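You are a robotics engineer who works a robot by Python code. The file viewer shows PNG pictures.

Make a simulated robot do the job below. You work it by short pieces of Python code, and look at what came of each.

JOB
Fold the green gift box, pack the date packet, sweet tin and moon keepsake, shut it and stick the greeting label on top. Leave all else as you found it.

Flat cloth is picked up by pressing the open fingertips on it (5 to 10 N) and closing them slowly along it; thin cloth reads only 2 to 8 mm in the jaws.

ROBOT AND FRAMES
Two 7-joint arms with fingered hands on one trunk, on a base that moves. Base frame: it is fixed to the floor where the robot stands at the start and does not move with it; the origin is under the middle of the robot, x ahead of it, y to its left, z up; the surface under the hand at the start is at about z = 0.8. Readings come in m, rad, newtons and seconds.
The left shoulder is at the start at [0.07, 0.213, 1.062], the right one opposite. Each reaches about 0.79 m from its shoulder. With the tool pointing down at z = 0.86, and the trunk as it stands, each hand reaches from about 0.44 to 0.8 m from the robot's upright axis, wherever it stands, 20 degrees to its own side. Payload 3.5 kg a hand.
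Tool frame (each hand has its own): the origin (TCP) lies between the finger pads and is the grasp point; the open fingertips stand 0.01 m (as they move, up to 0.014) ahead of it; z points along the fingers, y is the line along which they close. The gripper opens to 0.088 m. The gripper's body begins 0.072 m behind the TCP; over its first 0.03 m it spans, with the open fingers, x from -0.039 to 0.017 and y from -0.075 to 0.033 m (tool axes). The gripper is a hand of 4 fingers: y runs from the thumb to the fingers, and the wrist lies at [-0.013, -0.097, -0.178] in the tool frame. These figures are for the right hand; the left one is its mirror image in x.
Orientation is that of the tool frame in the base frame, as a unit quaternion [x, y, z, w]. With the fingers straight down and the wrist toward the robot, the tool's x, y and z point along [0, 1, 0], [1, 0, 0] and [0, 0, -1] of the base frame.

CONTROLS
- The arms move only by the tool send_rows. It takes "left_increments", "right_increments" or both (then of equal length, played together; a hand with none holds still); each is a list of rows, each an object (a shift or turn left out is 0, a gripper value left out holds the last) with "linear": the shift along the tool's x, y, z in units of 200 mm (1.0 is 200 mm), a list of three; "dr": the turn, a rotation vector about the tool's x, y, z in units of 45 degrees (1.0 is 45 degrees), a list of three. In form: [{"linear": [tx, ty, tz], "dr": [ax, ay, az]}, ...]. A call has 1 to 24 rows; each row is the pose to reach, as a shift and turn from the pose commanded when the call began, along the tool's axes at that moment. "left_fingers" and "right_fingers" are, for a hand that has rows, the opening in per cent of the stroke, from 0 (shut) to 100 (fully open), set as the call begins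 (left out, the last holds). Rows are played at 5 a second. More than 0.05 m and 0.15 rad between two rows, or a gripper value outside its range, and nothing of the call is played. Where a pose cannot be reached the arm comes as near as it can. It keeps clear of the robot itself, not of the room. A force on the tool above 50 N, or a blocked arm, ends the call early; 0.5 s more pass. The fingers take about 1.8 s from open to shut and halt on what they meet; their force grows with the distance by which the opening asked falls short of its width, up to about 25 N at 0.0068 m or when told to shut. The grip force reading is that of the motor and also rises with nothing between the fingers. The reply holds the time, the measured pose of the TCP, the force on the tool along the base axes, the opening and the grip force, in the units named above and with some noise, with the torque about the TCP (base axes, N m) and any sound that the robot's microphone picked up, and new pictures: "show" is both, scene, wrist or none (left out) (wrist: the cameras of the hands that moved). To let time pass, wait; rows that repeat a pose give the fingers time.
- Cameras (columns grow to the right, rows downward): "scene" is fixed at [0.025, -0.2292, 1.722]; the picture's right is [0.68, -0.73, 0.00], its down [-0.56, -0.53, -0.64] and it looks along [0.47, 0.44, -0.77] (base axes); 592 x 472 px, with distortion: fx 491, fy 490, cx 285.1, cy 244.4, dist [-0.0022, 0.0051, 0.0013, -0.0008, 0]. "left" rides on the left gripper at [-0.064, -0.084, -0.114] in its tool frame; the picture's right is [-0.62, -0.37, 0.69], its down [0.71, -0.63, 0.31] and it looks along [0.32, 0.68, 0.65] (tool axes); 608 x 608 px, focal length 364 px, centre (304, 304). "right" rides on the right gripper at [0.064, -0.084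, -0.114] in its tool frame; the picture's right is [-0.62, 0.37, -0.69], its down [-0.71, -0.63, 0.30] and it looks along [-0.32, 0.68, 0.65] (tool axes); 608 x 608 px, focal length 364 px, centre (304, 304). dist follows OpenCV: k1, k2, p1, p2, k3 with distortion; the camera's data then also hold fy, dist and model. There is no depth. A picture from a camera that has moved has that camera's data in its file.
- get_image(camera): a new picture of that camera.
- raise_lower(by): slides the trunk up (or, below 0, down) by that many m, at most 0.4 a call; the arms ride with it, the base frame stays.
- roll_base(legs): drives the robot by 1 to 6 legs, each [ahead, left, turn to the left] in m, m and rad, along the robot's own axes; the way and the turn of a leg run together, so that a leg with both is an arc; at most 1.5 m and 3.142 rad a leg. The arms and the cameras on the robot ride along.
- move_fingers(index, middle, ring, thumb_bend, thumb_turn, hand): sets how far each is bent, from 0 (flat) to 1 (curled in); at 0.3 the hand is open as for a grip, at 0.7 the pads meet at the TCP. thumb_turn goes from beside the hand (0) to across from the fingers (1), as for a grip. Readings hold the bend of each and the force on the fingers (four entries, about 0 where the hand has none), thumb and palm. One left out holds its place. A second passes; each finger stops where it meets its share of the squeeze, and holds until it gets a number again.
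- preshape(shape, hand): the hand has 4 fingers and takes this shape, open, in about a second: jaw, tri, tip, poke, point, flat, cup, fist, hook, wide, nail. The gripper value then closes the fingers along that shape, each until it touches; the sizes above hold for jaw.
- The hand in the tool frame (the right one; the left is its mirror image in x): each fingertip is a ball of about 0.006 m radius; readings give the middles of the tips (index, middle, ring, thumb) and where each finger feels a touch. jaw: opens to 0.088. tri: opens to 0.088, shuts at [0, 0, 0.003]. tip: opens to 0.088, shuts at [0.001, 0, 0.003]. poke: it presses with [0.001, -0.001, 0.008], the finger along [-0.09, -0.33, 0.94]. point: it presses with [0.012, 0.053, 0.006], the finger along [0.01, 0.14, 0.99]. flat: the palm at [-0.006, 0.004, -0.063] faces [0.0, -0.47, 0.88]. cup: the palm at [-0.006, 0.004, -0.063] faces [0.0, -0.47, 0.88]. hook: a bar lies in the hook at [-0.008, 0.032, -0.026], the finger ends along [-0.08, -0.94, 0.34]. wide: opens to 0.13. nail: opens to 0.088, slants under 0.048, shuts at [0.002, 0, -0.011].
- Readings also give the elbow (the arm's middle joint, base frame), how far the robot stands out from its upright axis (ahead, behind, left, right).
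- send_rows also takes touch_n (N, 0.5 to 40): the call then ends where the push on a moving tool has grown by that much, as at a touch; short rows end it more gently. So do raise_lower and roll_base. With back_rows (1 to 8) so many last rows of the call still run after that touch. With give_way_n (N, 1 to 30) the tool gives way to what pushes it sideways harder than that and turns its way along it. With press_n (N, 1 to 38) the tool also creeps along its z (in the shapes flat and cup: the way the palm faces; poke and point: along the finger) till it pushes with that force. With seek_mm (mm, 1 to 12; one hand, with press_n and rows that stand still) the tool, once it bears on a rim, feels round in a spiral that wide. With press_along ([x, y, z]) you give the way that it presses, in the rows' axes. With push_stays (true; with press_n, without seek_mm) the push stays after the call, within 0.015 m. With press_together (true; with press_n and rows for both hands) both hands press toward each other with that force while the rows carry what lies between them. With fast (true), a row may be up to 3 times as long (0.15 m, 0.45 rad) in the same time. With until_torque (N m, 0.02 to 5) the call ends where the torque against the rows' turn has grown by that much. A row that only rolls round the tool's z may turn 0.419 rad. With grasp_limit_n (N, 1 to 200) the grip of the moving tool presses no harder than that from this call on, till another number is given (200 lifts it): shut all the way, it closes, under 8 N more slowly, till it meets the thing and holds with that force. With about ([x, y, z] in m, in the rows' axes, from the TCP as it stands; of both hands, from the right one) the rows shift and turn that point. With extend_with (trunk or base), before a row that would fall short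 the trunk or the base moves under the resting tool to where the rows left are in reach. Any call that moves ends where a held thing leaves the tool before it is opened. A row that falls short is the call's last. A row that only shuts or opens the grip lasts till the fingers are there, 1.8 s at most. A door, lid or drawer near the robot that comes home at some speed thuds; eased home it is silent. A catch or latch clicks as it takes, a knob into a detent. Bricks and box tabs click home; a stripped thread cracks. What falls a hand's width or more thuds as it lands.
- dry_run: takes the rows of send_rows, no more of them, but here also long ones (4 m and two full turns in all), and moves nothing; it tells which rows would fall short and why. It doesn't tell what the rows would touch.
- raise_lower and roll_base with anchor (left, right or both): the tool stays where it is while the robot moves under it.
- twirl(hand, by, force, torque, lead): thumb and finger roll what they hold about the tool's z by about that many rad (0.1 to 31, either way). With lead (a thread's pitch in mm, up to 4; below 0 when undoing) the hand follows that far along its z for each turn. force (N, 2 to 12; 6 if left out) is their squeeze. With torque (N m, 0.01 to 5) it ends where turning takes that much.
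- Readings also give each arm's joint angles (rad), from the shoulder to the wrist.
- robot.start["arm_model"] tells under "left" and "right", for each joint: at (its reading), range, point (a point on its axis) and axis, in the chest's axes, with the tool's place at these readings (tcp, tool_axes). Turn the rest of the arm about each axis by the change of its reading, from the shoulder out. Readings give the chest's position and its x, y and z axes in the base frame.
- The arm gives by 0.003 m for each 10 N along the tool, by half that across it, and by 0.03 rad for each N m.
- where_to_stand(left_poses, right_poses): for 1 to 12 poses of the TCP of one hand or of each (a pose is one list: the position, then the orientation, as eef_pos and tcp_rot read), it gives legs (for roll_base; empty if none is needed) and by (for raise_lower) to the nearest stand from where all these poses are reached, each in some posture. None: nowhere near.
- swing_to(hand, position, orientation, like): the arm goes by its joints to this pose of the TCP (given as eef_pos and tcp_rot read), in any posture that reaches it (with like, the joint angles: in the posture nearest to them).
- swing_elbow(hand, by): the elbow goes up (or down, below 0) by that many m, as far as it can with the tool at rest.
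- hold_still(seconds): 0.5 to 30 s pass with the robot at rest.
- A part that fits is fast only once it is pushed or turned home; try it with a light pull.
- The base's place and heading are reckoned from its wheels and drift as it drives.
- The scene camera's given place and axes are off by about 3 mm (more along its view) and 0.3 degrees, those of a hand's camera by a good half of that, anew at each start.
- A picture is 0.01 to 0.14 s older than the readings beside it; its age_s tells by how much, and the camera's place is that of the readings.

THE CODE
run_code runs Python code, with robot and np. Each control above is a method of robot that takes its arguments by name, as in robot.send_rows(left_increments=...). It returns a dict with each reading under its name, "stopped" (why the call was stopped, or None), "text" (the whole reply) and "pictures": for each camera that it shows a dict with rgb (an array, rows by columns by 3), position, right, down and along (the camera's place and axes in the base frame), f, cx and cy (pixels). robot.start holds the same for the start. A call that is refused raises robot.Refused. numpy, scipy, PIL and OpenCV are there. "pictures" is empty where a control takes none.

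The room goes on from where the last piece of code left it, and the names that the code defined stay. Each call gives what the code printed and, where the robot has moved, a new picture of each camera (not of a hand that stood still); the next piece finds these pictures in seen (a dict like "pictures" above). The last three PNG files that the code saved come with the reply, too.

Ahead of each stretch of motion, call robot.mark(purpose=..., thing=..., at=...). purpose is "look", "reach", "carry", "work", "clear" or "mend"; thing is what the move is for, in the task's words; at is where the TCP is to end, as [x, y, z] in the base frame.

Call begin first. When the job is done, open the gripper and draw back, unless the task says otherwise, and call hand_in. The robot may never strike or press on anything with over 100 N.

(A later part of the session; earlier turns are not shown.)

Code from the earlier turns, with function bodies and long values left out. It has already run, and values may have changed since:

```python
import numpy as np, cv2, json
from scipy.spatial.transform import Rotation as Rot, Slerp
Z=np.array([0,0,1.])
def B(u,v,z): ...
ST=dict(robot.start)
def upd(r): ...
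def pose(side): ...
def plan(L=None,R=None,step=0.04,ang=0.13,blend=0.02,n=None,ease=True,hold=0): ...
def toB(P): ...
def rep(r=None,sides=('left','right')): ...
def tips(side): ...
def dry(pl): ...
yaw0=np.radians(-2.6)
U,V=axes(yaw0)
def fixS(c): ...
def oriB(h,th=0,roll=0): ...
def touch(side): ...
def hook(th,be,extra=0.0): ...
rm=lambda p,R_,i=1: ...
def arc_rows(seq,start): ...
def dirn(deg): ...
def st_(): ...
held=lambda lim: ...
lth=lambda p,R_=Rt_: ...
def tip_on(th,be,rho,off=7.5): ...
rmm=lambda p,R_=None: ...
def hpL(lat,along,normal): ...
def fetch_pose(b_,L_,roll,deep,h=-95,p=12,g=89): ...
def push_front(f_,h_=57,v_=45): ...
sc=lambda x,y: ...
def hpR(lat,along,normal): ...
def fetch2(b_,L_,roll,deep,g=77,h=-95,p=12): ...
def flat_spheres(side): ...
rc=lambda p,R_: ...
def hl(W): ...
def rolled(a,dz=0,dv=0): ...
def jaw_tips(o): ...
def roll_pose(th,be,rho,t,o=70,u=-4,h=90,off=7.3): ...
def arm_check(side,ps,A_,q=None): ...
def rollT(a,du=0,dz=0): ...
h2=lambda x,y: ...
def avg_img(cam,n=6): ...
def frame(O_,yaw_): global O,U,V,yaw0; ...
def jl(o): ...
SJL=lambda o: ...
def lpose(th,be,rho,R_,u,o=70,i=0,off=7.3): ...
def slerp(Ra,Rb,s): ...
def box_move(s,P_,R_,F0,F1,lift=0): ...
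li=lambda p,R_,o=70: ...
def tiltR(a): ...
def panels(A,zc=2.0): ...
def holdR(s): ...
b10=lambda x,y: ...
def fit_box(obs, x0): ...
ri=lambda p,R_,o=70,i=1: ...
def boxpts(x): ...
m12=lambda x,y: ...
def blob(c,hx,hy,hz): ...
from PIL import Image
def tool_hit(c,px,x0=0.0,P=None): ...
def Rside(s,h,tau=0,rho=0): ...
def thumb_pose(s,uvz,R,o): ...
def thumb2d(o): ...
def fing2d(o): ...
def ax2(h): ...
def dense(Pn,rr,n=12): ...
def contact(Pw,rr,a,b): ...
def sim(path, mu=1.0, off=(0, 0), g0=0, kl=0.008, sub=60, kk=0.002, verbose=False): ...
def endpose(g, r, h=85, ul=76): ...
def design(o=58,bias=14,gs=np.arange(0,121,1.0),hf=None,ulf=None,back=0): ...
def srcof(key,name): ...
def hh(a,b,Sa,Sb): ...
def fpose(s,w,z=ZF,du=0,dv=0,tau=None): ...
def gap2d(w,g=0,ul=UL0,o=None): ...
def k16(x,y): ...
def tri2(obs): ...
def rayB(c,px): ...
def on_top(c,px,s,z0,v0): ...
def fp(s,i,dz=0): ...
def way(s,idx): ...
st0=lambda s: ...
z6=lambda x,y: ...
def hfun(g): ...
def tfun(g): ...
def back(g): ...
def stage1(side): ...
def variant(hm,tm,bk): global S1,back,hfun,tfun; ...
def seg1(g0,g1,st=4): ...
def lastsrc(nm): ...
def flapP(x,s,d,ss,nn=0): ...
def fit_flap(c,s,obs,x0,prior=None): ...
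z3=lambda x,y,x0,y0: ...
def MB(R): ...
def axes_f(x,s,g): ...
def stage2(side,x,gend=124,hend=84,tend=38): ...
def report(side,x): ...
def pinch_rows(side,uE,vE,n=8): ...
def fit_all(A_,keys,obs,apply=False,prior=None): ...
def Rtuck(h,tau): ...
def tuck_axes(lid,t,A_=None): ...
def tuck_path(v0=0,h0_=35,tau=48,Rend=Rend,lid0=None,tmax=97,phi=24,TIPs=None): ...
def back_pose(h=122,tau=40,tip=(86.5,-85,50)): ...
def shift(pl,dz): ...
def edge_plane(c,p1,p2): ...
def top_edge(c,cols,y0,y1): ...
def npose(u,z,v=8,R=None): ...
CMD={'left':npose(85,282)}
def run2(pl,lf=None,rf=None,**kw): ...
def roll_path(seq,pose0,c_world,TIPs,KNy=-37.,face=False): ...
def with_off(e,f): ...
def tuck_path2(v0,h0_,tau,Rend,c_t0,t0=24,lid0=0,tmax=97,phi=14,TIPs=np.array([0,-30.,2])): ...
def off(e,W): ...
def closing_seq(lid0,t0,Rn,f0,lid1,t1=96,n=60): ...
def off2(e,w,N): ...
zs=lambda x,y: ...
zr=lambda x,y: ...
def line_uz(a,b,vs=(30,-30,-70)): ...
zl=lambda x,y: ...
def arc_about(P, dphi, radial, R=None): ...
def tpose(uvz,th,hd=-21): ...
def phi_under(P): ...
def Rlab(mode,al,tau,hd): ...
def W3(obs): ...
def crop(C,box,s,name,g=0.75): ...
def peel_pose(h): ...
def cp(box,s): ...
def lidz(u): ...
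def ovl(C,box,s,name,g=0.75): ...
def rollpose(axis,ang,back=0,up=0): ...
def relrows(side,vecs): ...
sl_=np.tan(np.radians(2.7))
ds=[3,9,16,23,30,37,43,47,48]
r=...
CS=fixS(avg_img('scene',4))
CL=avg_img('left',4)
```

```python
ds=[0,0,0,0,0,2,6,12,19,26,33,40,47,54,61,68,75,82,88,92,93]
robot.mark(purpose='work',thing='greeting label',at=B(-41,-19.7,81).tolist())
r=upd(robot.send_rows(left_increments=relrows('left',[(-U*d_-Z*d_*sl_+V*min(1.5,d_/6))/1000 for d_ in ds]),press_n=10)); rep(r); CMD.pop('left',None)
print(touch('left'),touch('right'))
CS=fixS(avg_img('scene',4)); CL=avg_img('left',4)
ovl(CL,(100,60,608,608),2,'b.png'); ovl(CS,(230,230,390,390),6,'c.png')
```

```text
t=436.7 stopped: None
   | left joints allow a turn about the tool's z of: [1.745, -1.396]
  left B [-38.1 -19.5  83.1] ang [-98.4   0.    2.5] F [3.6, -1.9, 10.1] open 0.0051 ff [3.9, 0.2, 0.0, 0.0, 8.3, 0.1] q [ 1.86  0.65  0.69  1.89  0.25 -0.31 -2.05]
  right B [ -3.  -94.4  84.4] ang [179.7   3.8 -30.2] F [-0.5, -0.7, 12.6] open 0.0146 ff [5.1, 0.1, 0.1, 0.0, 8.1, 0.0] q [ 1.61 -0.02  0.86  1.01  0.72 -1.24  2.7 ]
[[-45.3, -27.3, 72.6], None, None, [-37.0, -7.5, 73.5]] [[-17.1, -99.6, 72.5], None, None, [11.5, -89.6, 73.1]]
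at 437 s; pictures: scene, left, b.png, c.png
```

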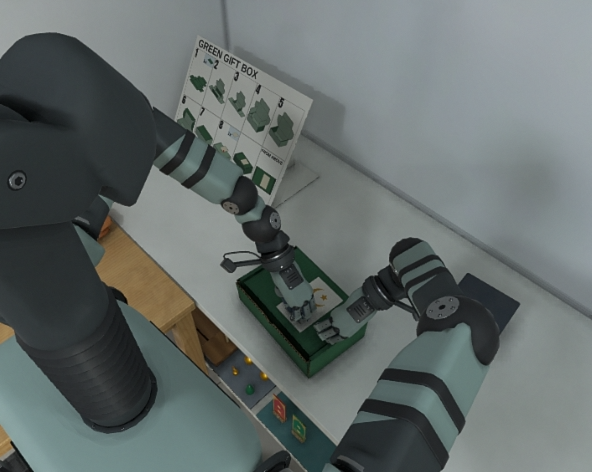

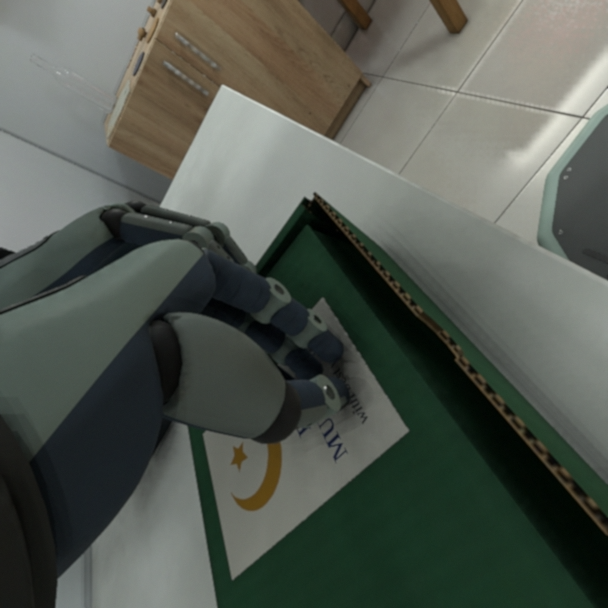

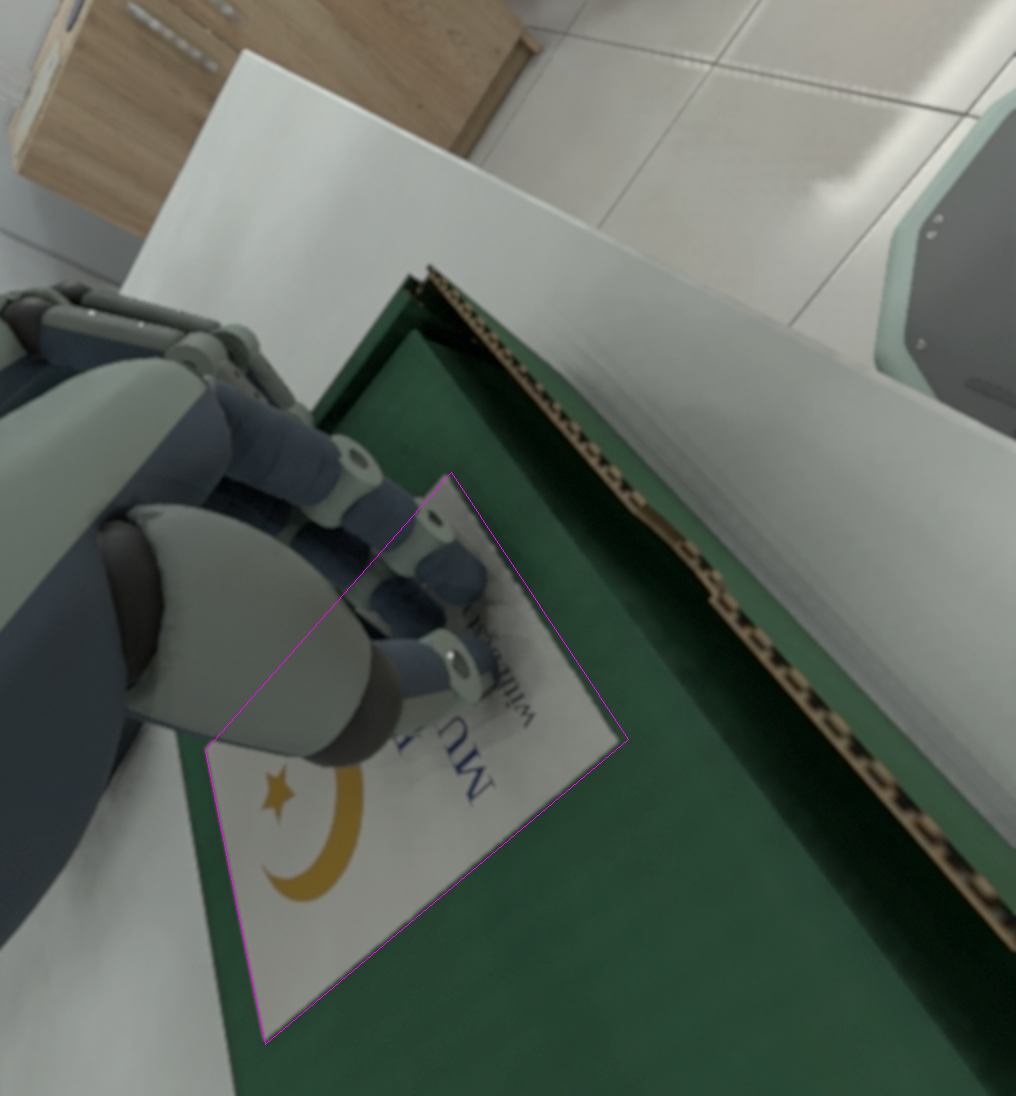

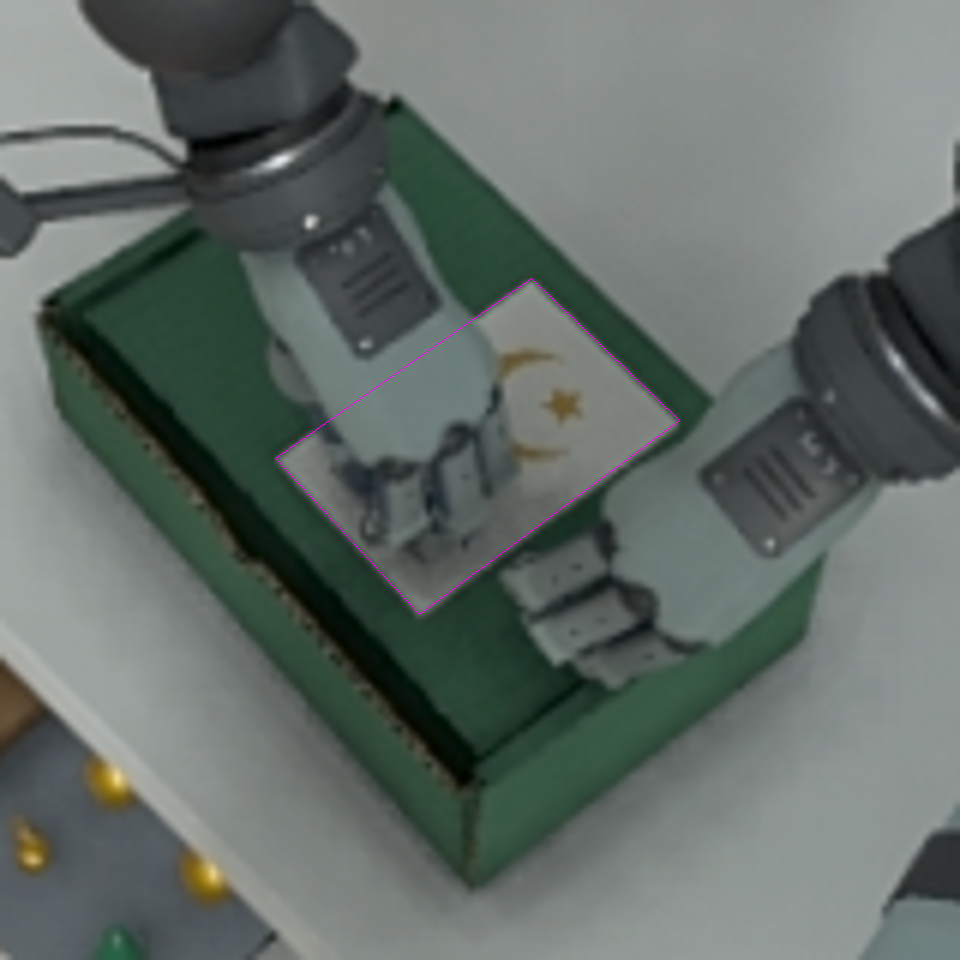

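```python
CMD.pop('left',None); CMD.pop('right',None)
PL,RLm=pose('left'); Pr,Rr=pose('right')
endL=(B(0,170,200),oriB(-60,0)); endR=(B(-40,-220,190),Rlab('sup',65,35,np.degrees(yaw0)+10))
test=plan(L=[(PL+Z*0.035,RLm),endL],R=[(Pr+Z*0.035,Rr),endR],step=0.035,blend=0.03)
txt=dry(test); print(txt[:200])
if txt.startswith('every row'):
    robot.mark(purpose='clear',thing='green gift box',at=endL[0].tolist())
    r=upd(robot.send_rows(left_increments=relrows('left',[Z*0.006,Z*0.014+U*0.001,Z*0.024+V*0.003]),right_increments=relrows('right',[Z*0.003,Z*0.010,Z*0.021-V*0.002]))); rep(r)
    if not r['stopped'] and max(ST['left_finger forces']+ST['right_finger forces'])<0.35:
        PL,RLm=pose('left'); Pr,Rr=pose('right')
        pl=plan(L=[(PL+Z*0.03+V*0.015,RLm),endL],R=[(Pr+Z*0.03-V*0.012,Rr),endR],step=0.035,blend=0.03)
        r=run2(pl,lf=100,rf=100)
CS=fixS(avg_img('scene',6)); CL=avg_img('left',4); CR=avg_img('right',4)
Image.fromarray(CS['rgb'].astype(np.uint8)).resize((1184,944),Image.LANCZOS).save('a.png')
ovl(CL,(0,0,608,608),1.6,'b.png'); ovl(CS,(230,230,390,390),6,'c.png')
```

```text
every row is in reach
left fingertips at the last pose, as now bent (base frame): [[0.472, 0.283, 0.994], [0.486, 0.286, 0.994], [0.499, 0.29, 0.997], [0.473, 0.301, 0.995]]
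right fingertips at the la
t=437.8 stopped: None
   | left joints allow a turn about the tool's z of: [1.745, -1.396]
   | right joints allow a turn about the tool's z of: [0.873, -1.571]
  left B [-41.6 -14.6 100.2] ang [-98.3  -0.1   2.1] F [0.7, -0.8, 0.9] open 0.0085 ff [0.0, 0.1, 0.1, 0.0, 0.0, 0.0] q [ 1.93  0.67  0.68  1.94  0.28 -0.34 -2.03]
  right B [ -5.1 -97.2  99.8] ang [179.4   4.1 -29.8] F [0.2, 0.8, 0.0] open 0.013 ff [0.1, 0.0, 0.0, 0.0, 0.0, 0.0] q [ 1.65  0.    0.88  1.06  0.75 -1.24  2.71]
t=440.5 stopped: None
   | left joints allow a turn about the tool's z of: [2.618, -4.887]
   | right joints allow a turn about the tool's z of: [0.524, -1.571]
  left B [  2.7 170.6 202.6] ang [-68.8   0.2   0.1] F [0.2, -0.1, 0.2] open 0.0803 ff [0.1, 0.1, 0.0, 0.0, 0.0, 0.1] q [ 2.33  1.04  0.54  1.74  0.53 -0.6  -1.91]
  right B [ -39.  -221.1  190.4] ang [-162.2  -24.9  -31.3] F [-0.3, -0.7, -0.3] open 0.082 ff [0.0, 0.1, 0.1, 0.1, 0.1, 0.1] q [ 2.01  0.76  1.04  2.11  0.8  -0.55  2.67]
at 441 s; pictures: scene, right, left, a.png, b.png, c.png
```

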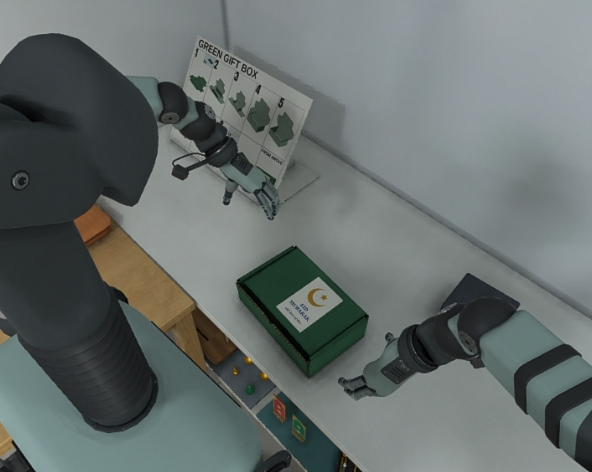

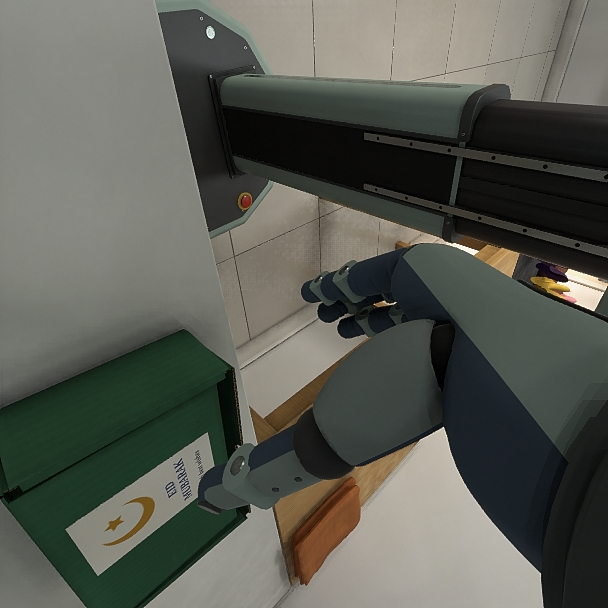

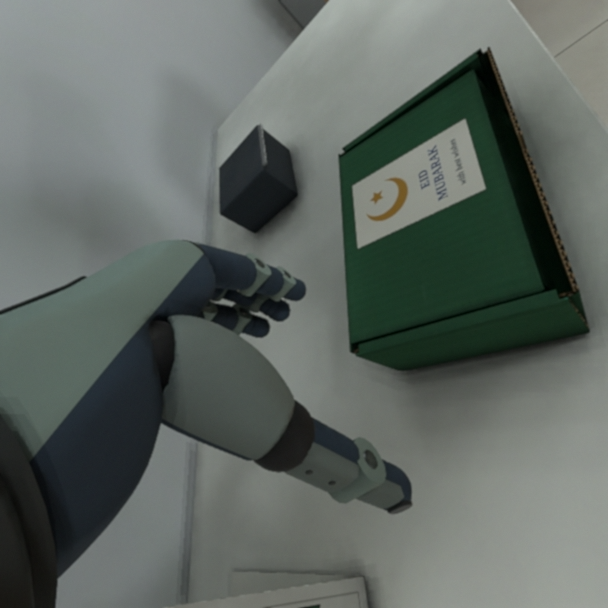

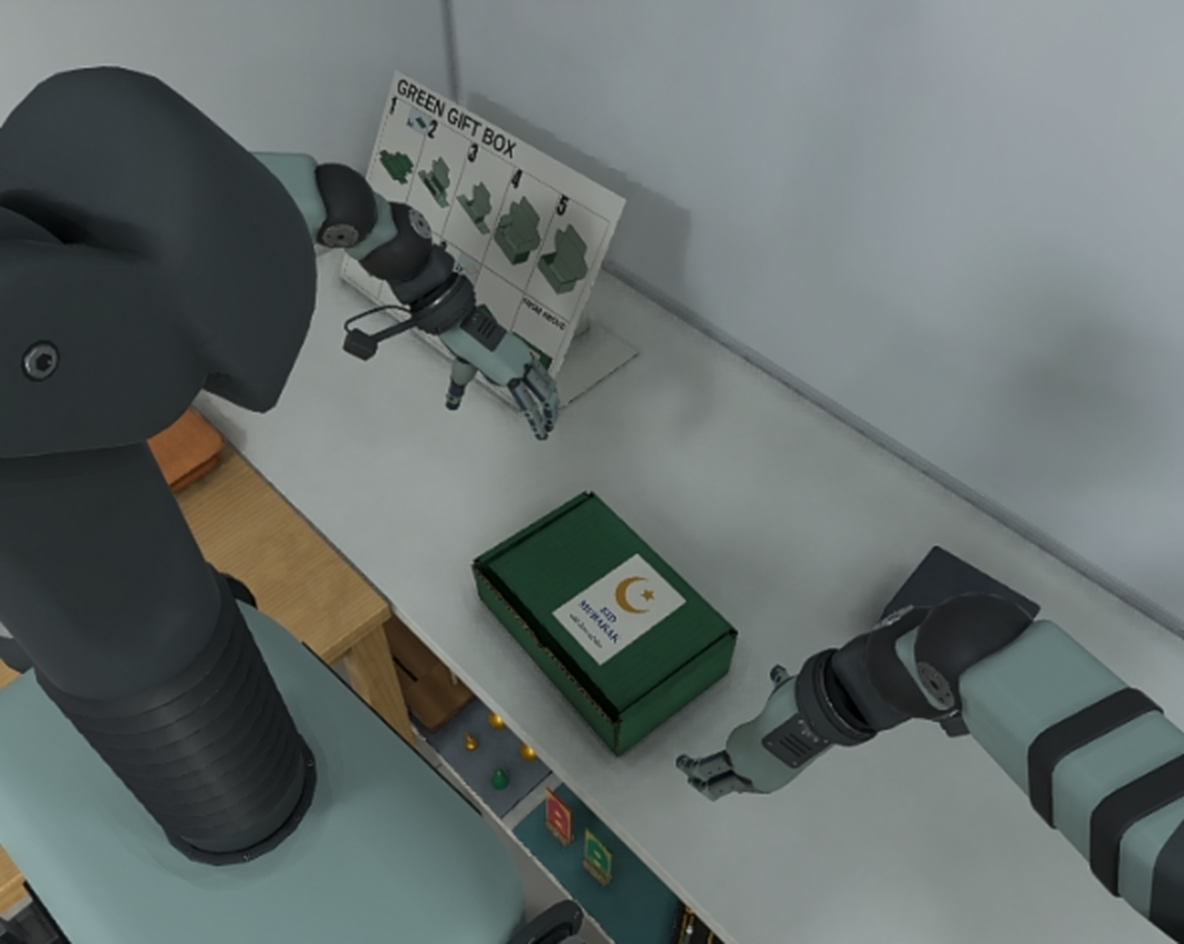

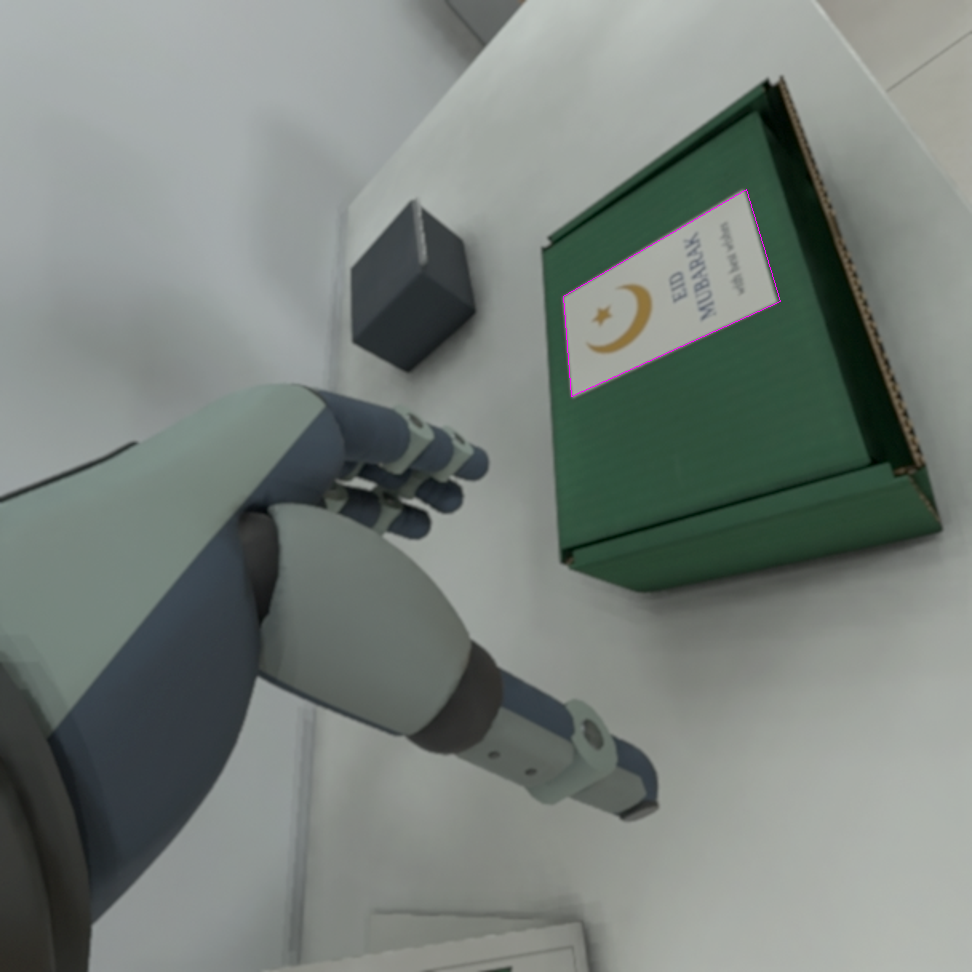

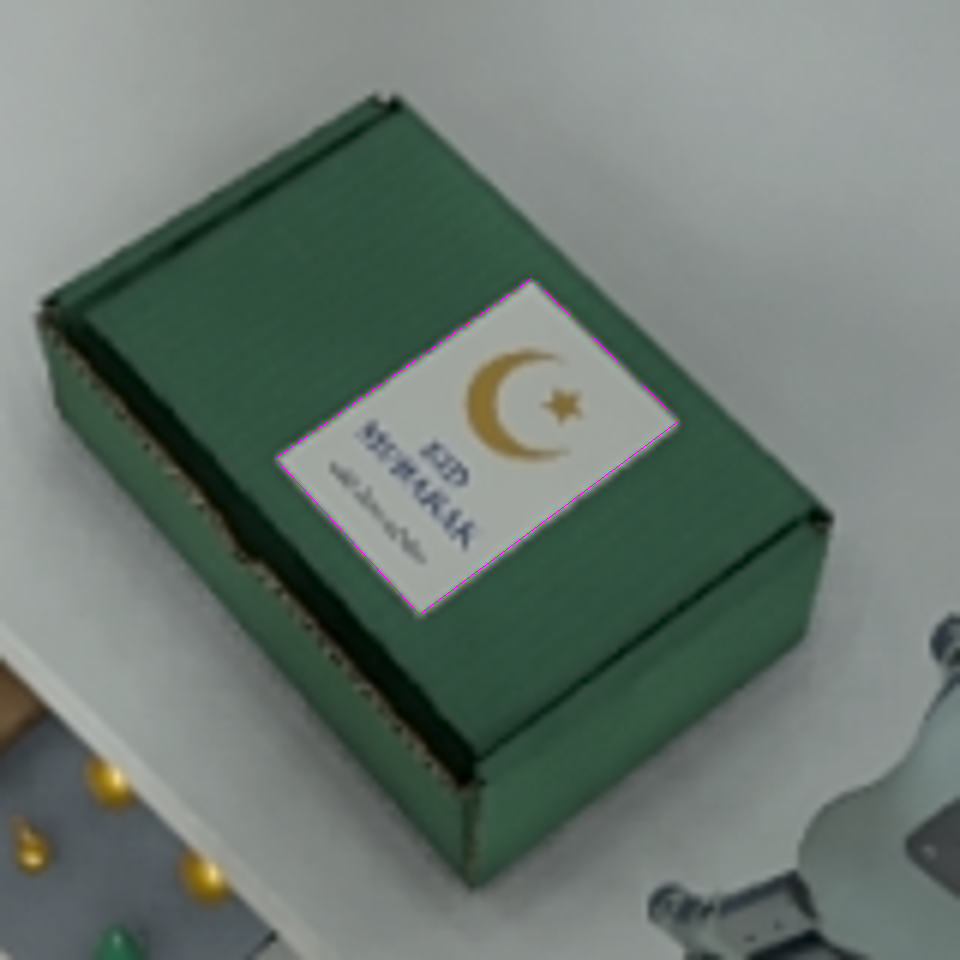

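```python
L0=CL['rgb'].astype(float)
r=upd(robot.hold_still(seconds=2)); rep(r)
CS=fixS(avg_img('scene',6)); CL=avg_img('left',4); CR=avg_img('right',4)
s0=robot.start['pictures']['scene']['rgb']
Image.fromarray(np.hstack([np.array(s0,np.uint8),CS['rgb'].astype(np.uint8)])).resize((1776,708),Image.LANCZOS).save('a.png')
crop(CL,(320,30,608,390),3,'b.png'); crop(CR,(0,310,300,608),3,'c.png')
print('mean change on the box in the left camera',np.abs(CL['rgb'][40:380,335:600]-L0[40:380,335:600]).mean())
```

```text
t=445.2 stopped: None
  left B [  2.6 170.6 202.3] ang [-68.8   0.2   0.1] F [0.3, 0.3, -0.1] open 0.0803 ff [0.0, 0.1, 0.0, 0.0, 0.0, 0.0] q [ 2.33  1.04  0.54  1.74  0.53 -0.6  -1.91]
  right B [ -39.  -221.1  190.3] ang [-162.2  -24.9  -31.3] F [-0.7, 0.5, -0.5] open 0.082 ff [0.0, 0.1, 0.1, 0.0, 0.1, 0.0] q [ 2.01  0.76  1.04  2.11  0.8  -0.55  2.67]
mean change on the box in the left camera 1.2656788753237145
at 446 s; pictures: scene, a.png, b.png, c.png
```

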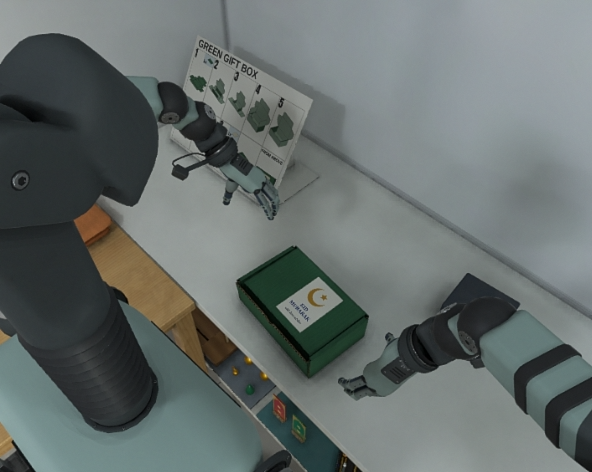

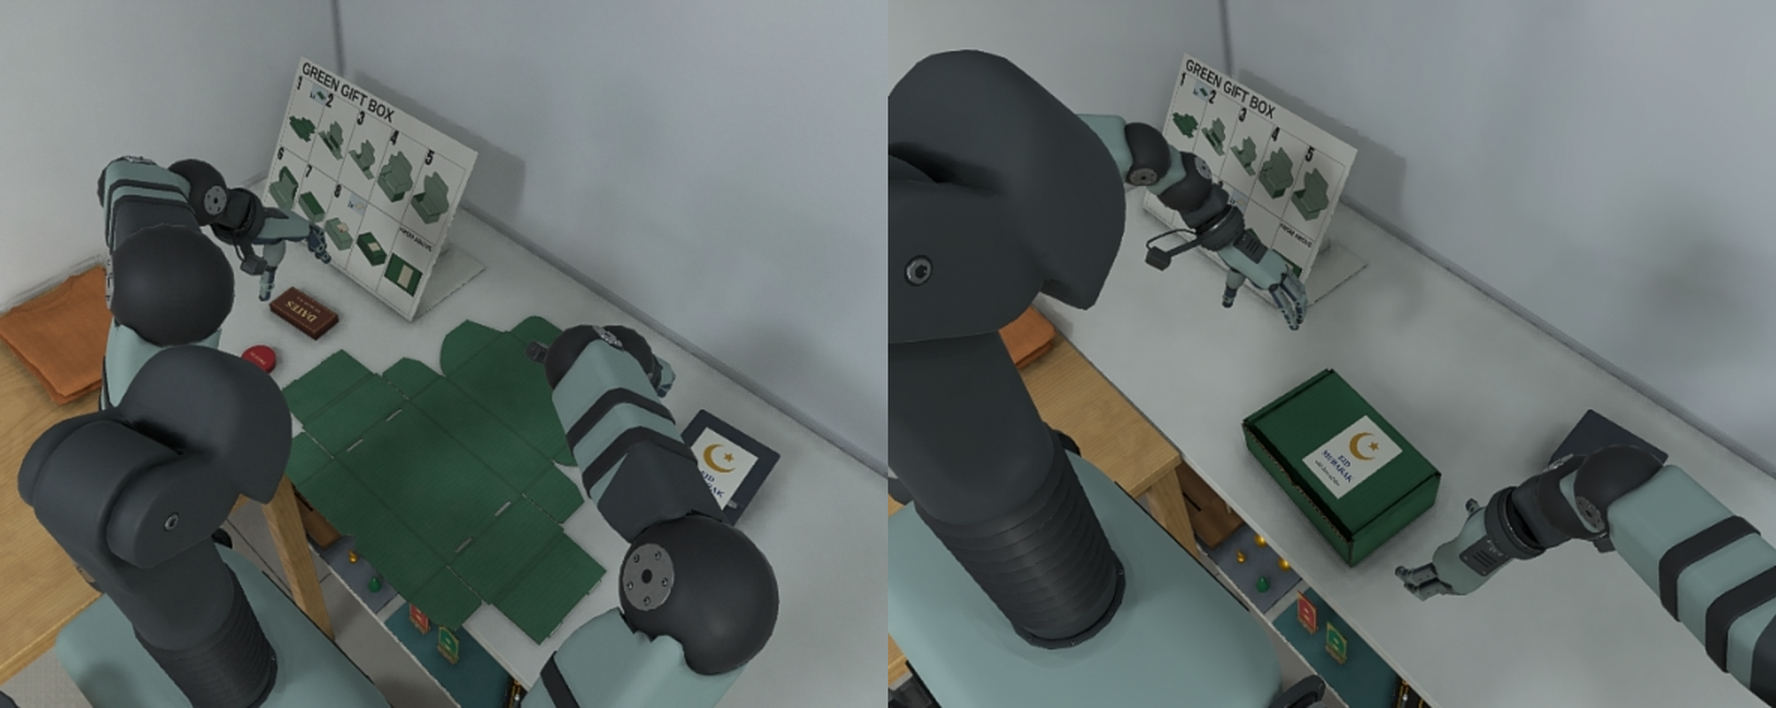

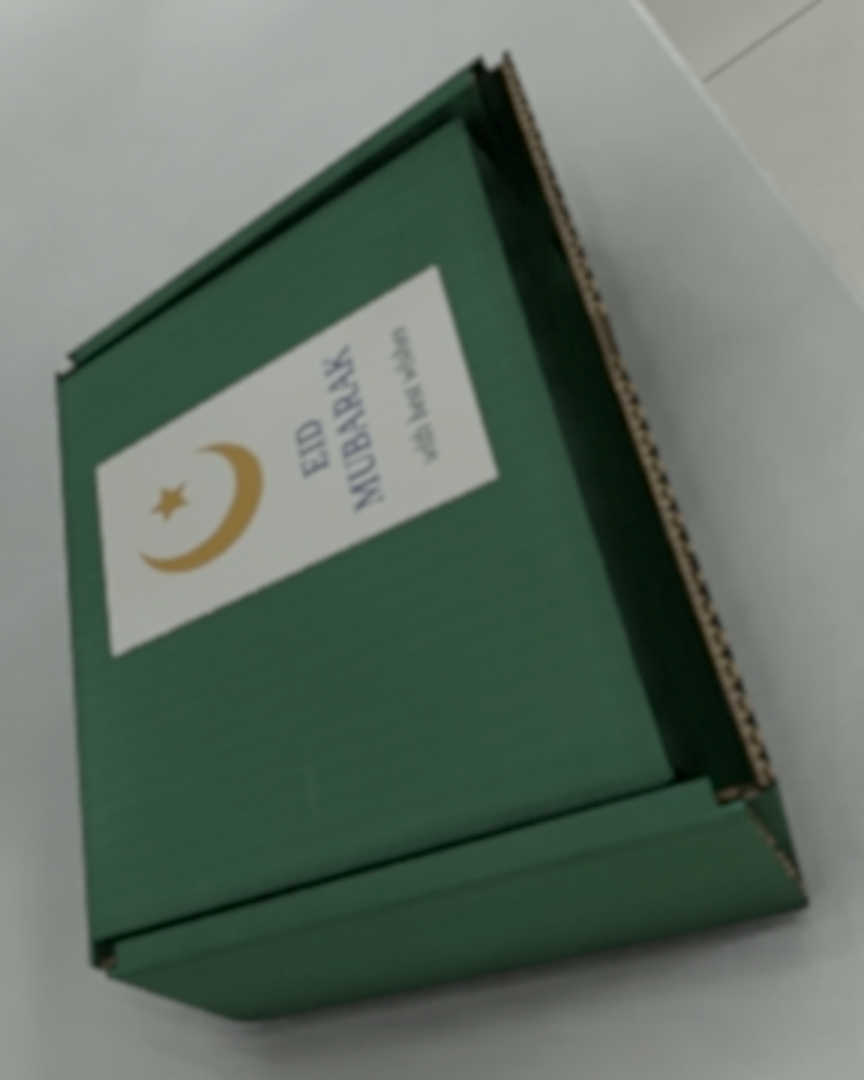

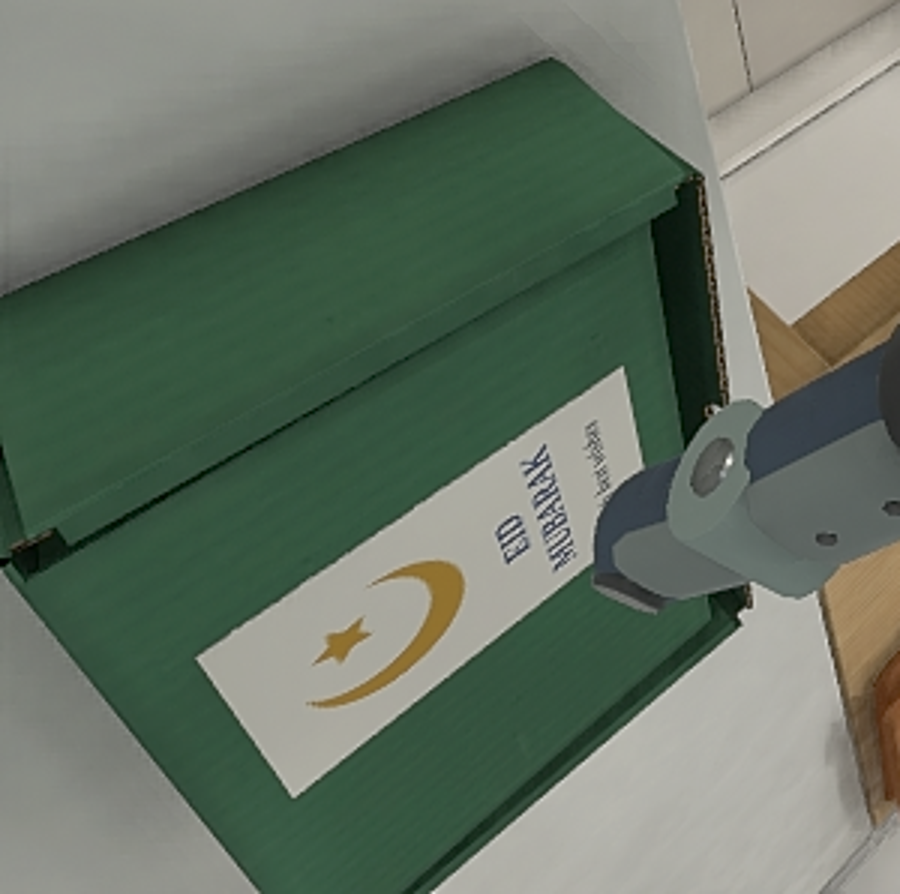

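Request:
hand_in()

```text
Handed in.
```

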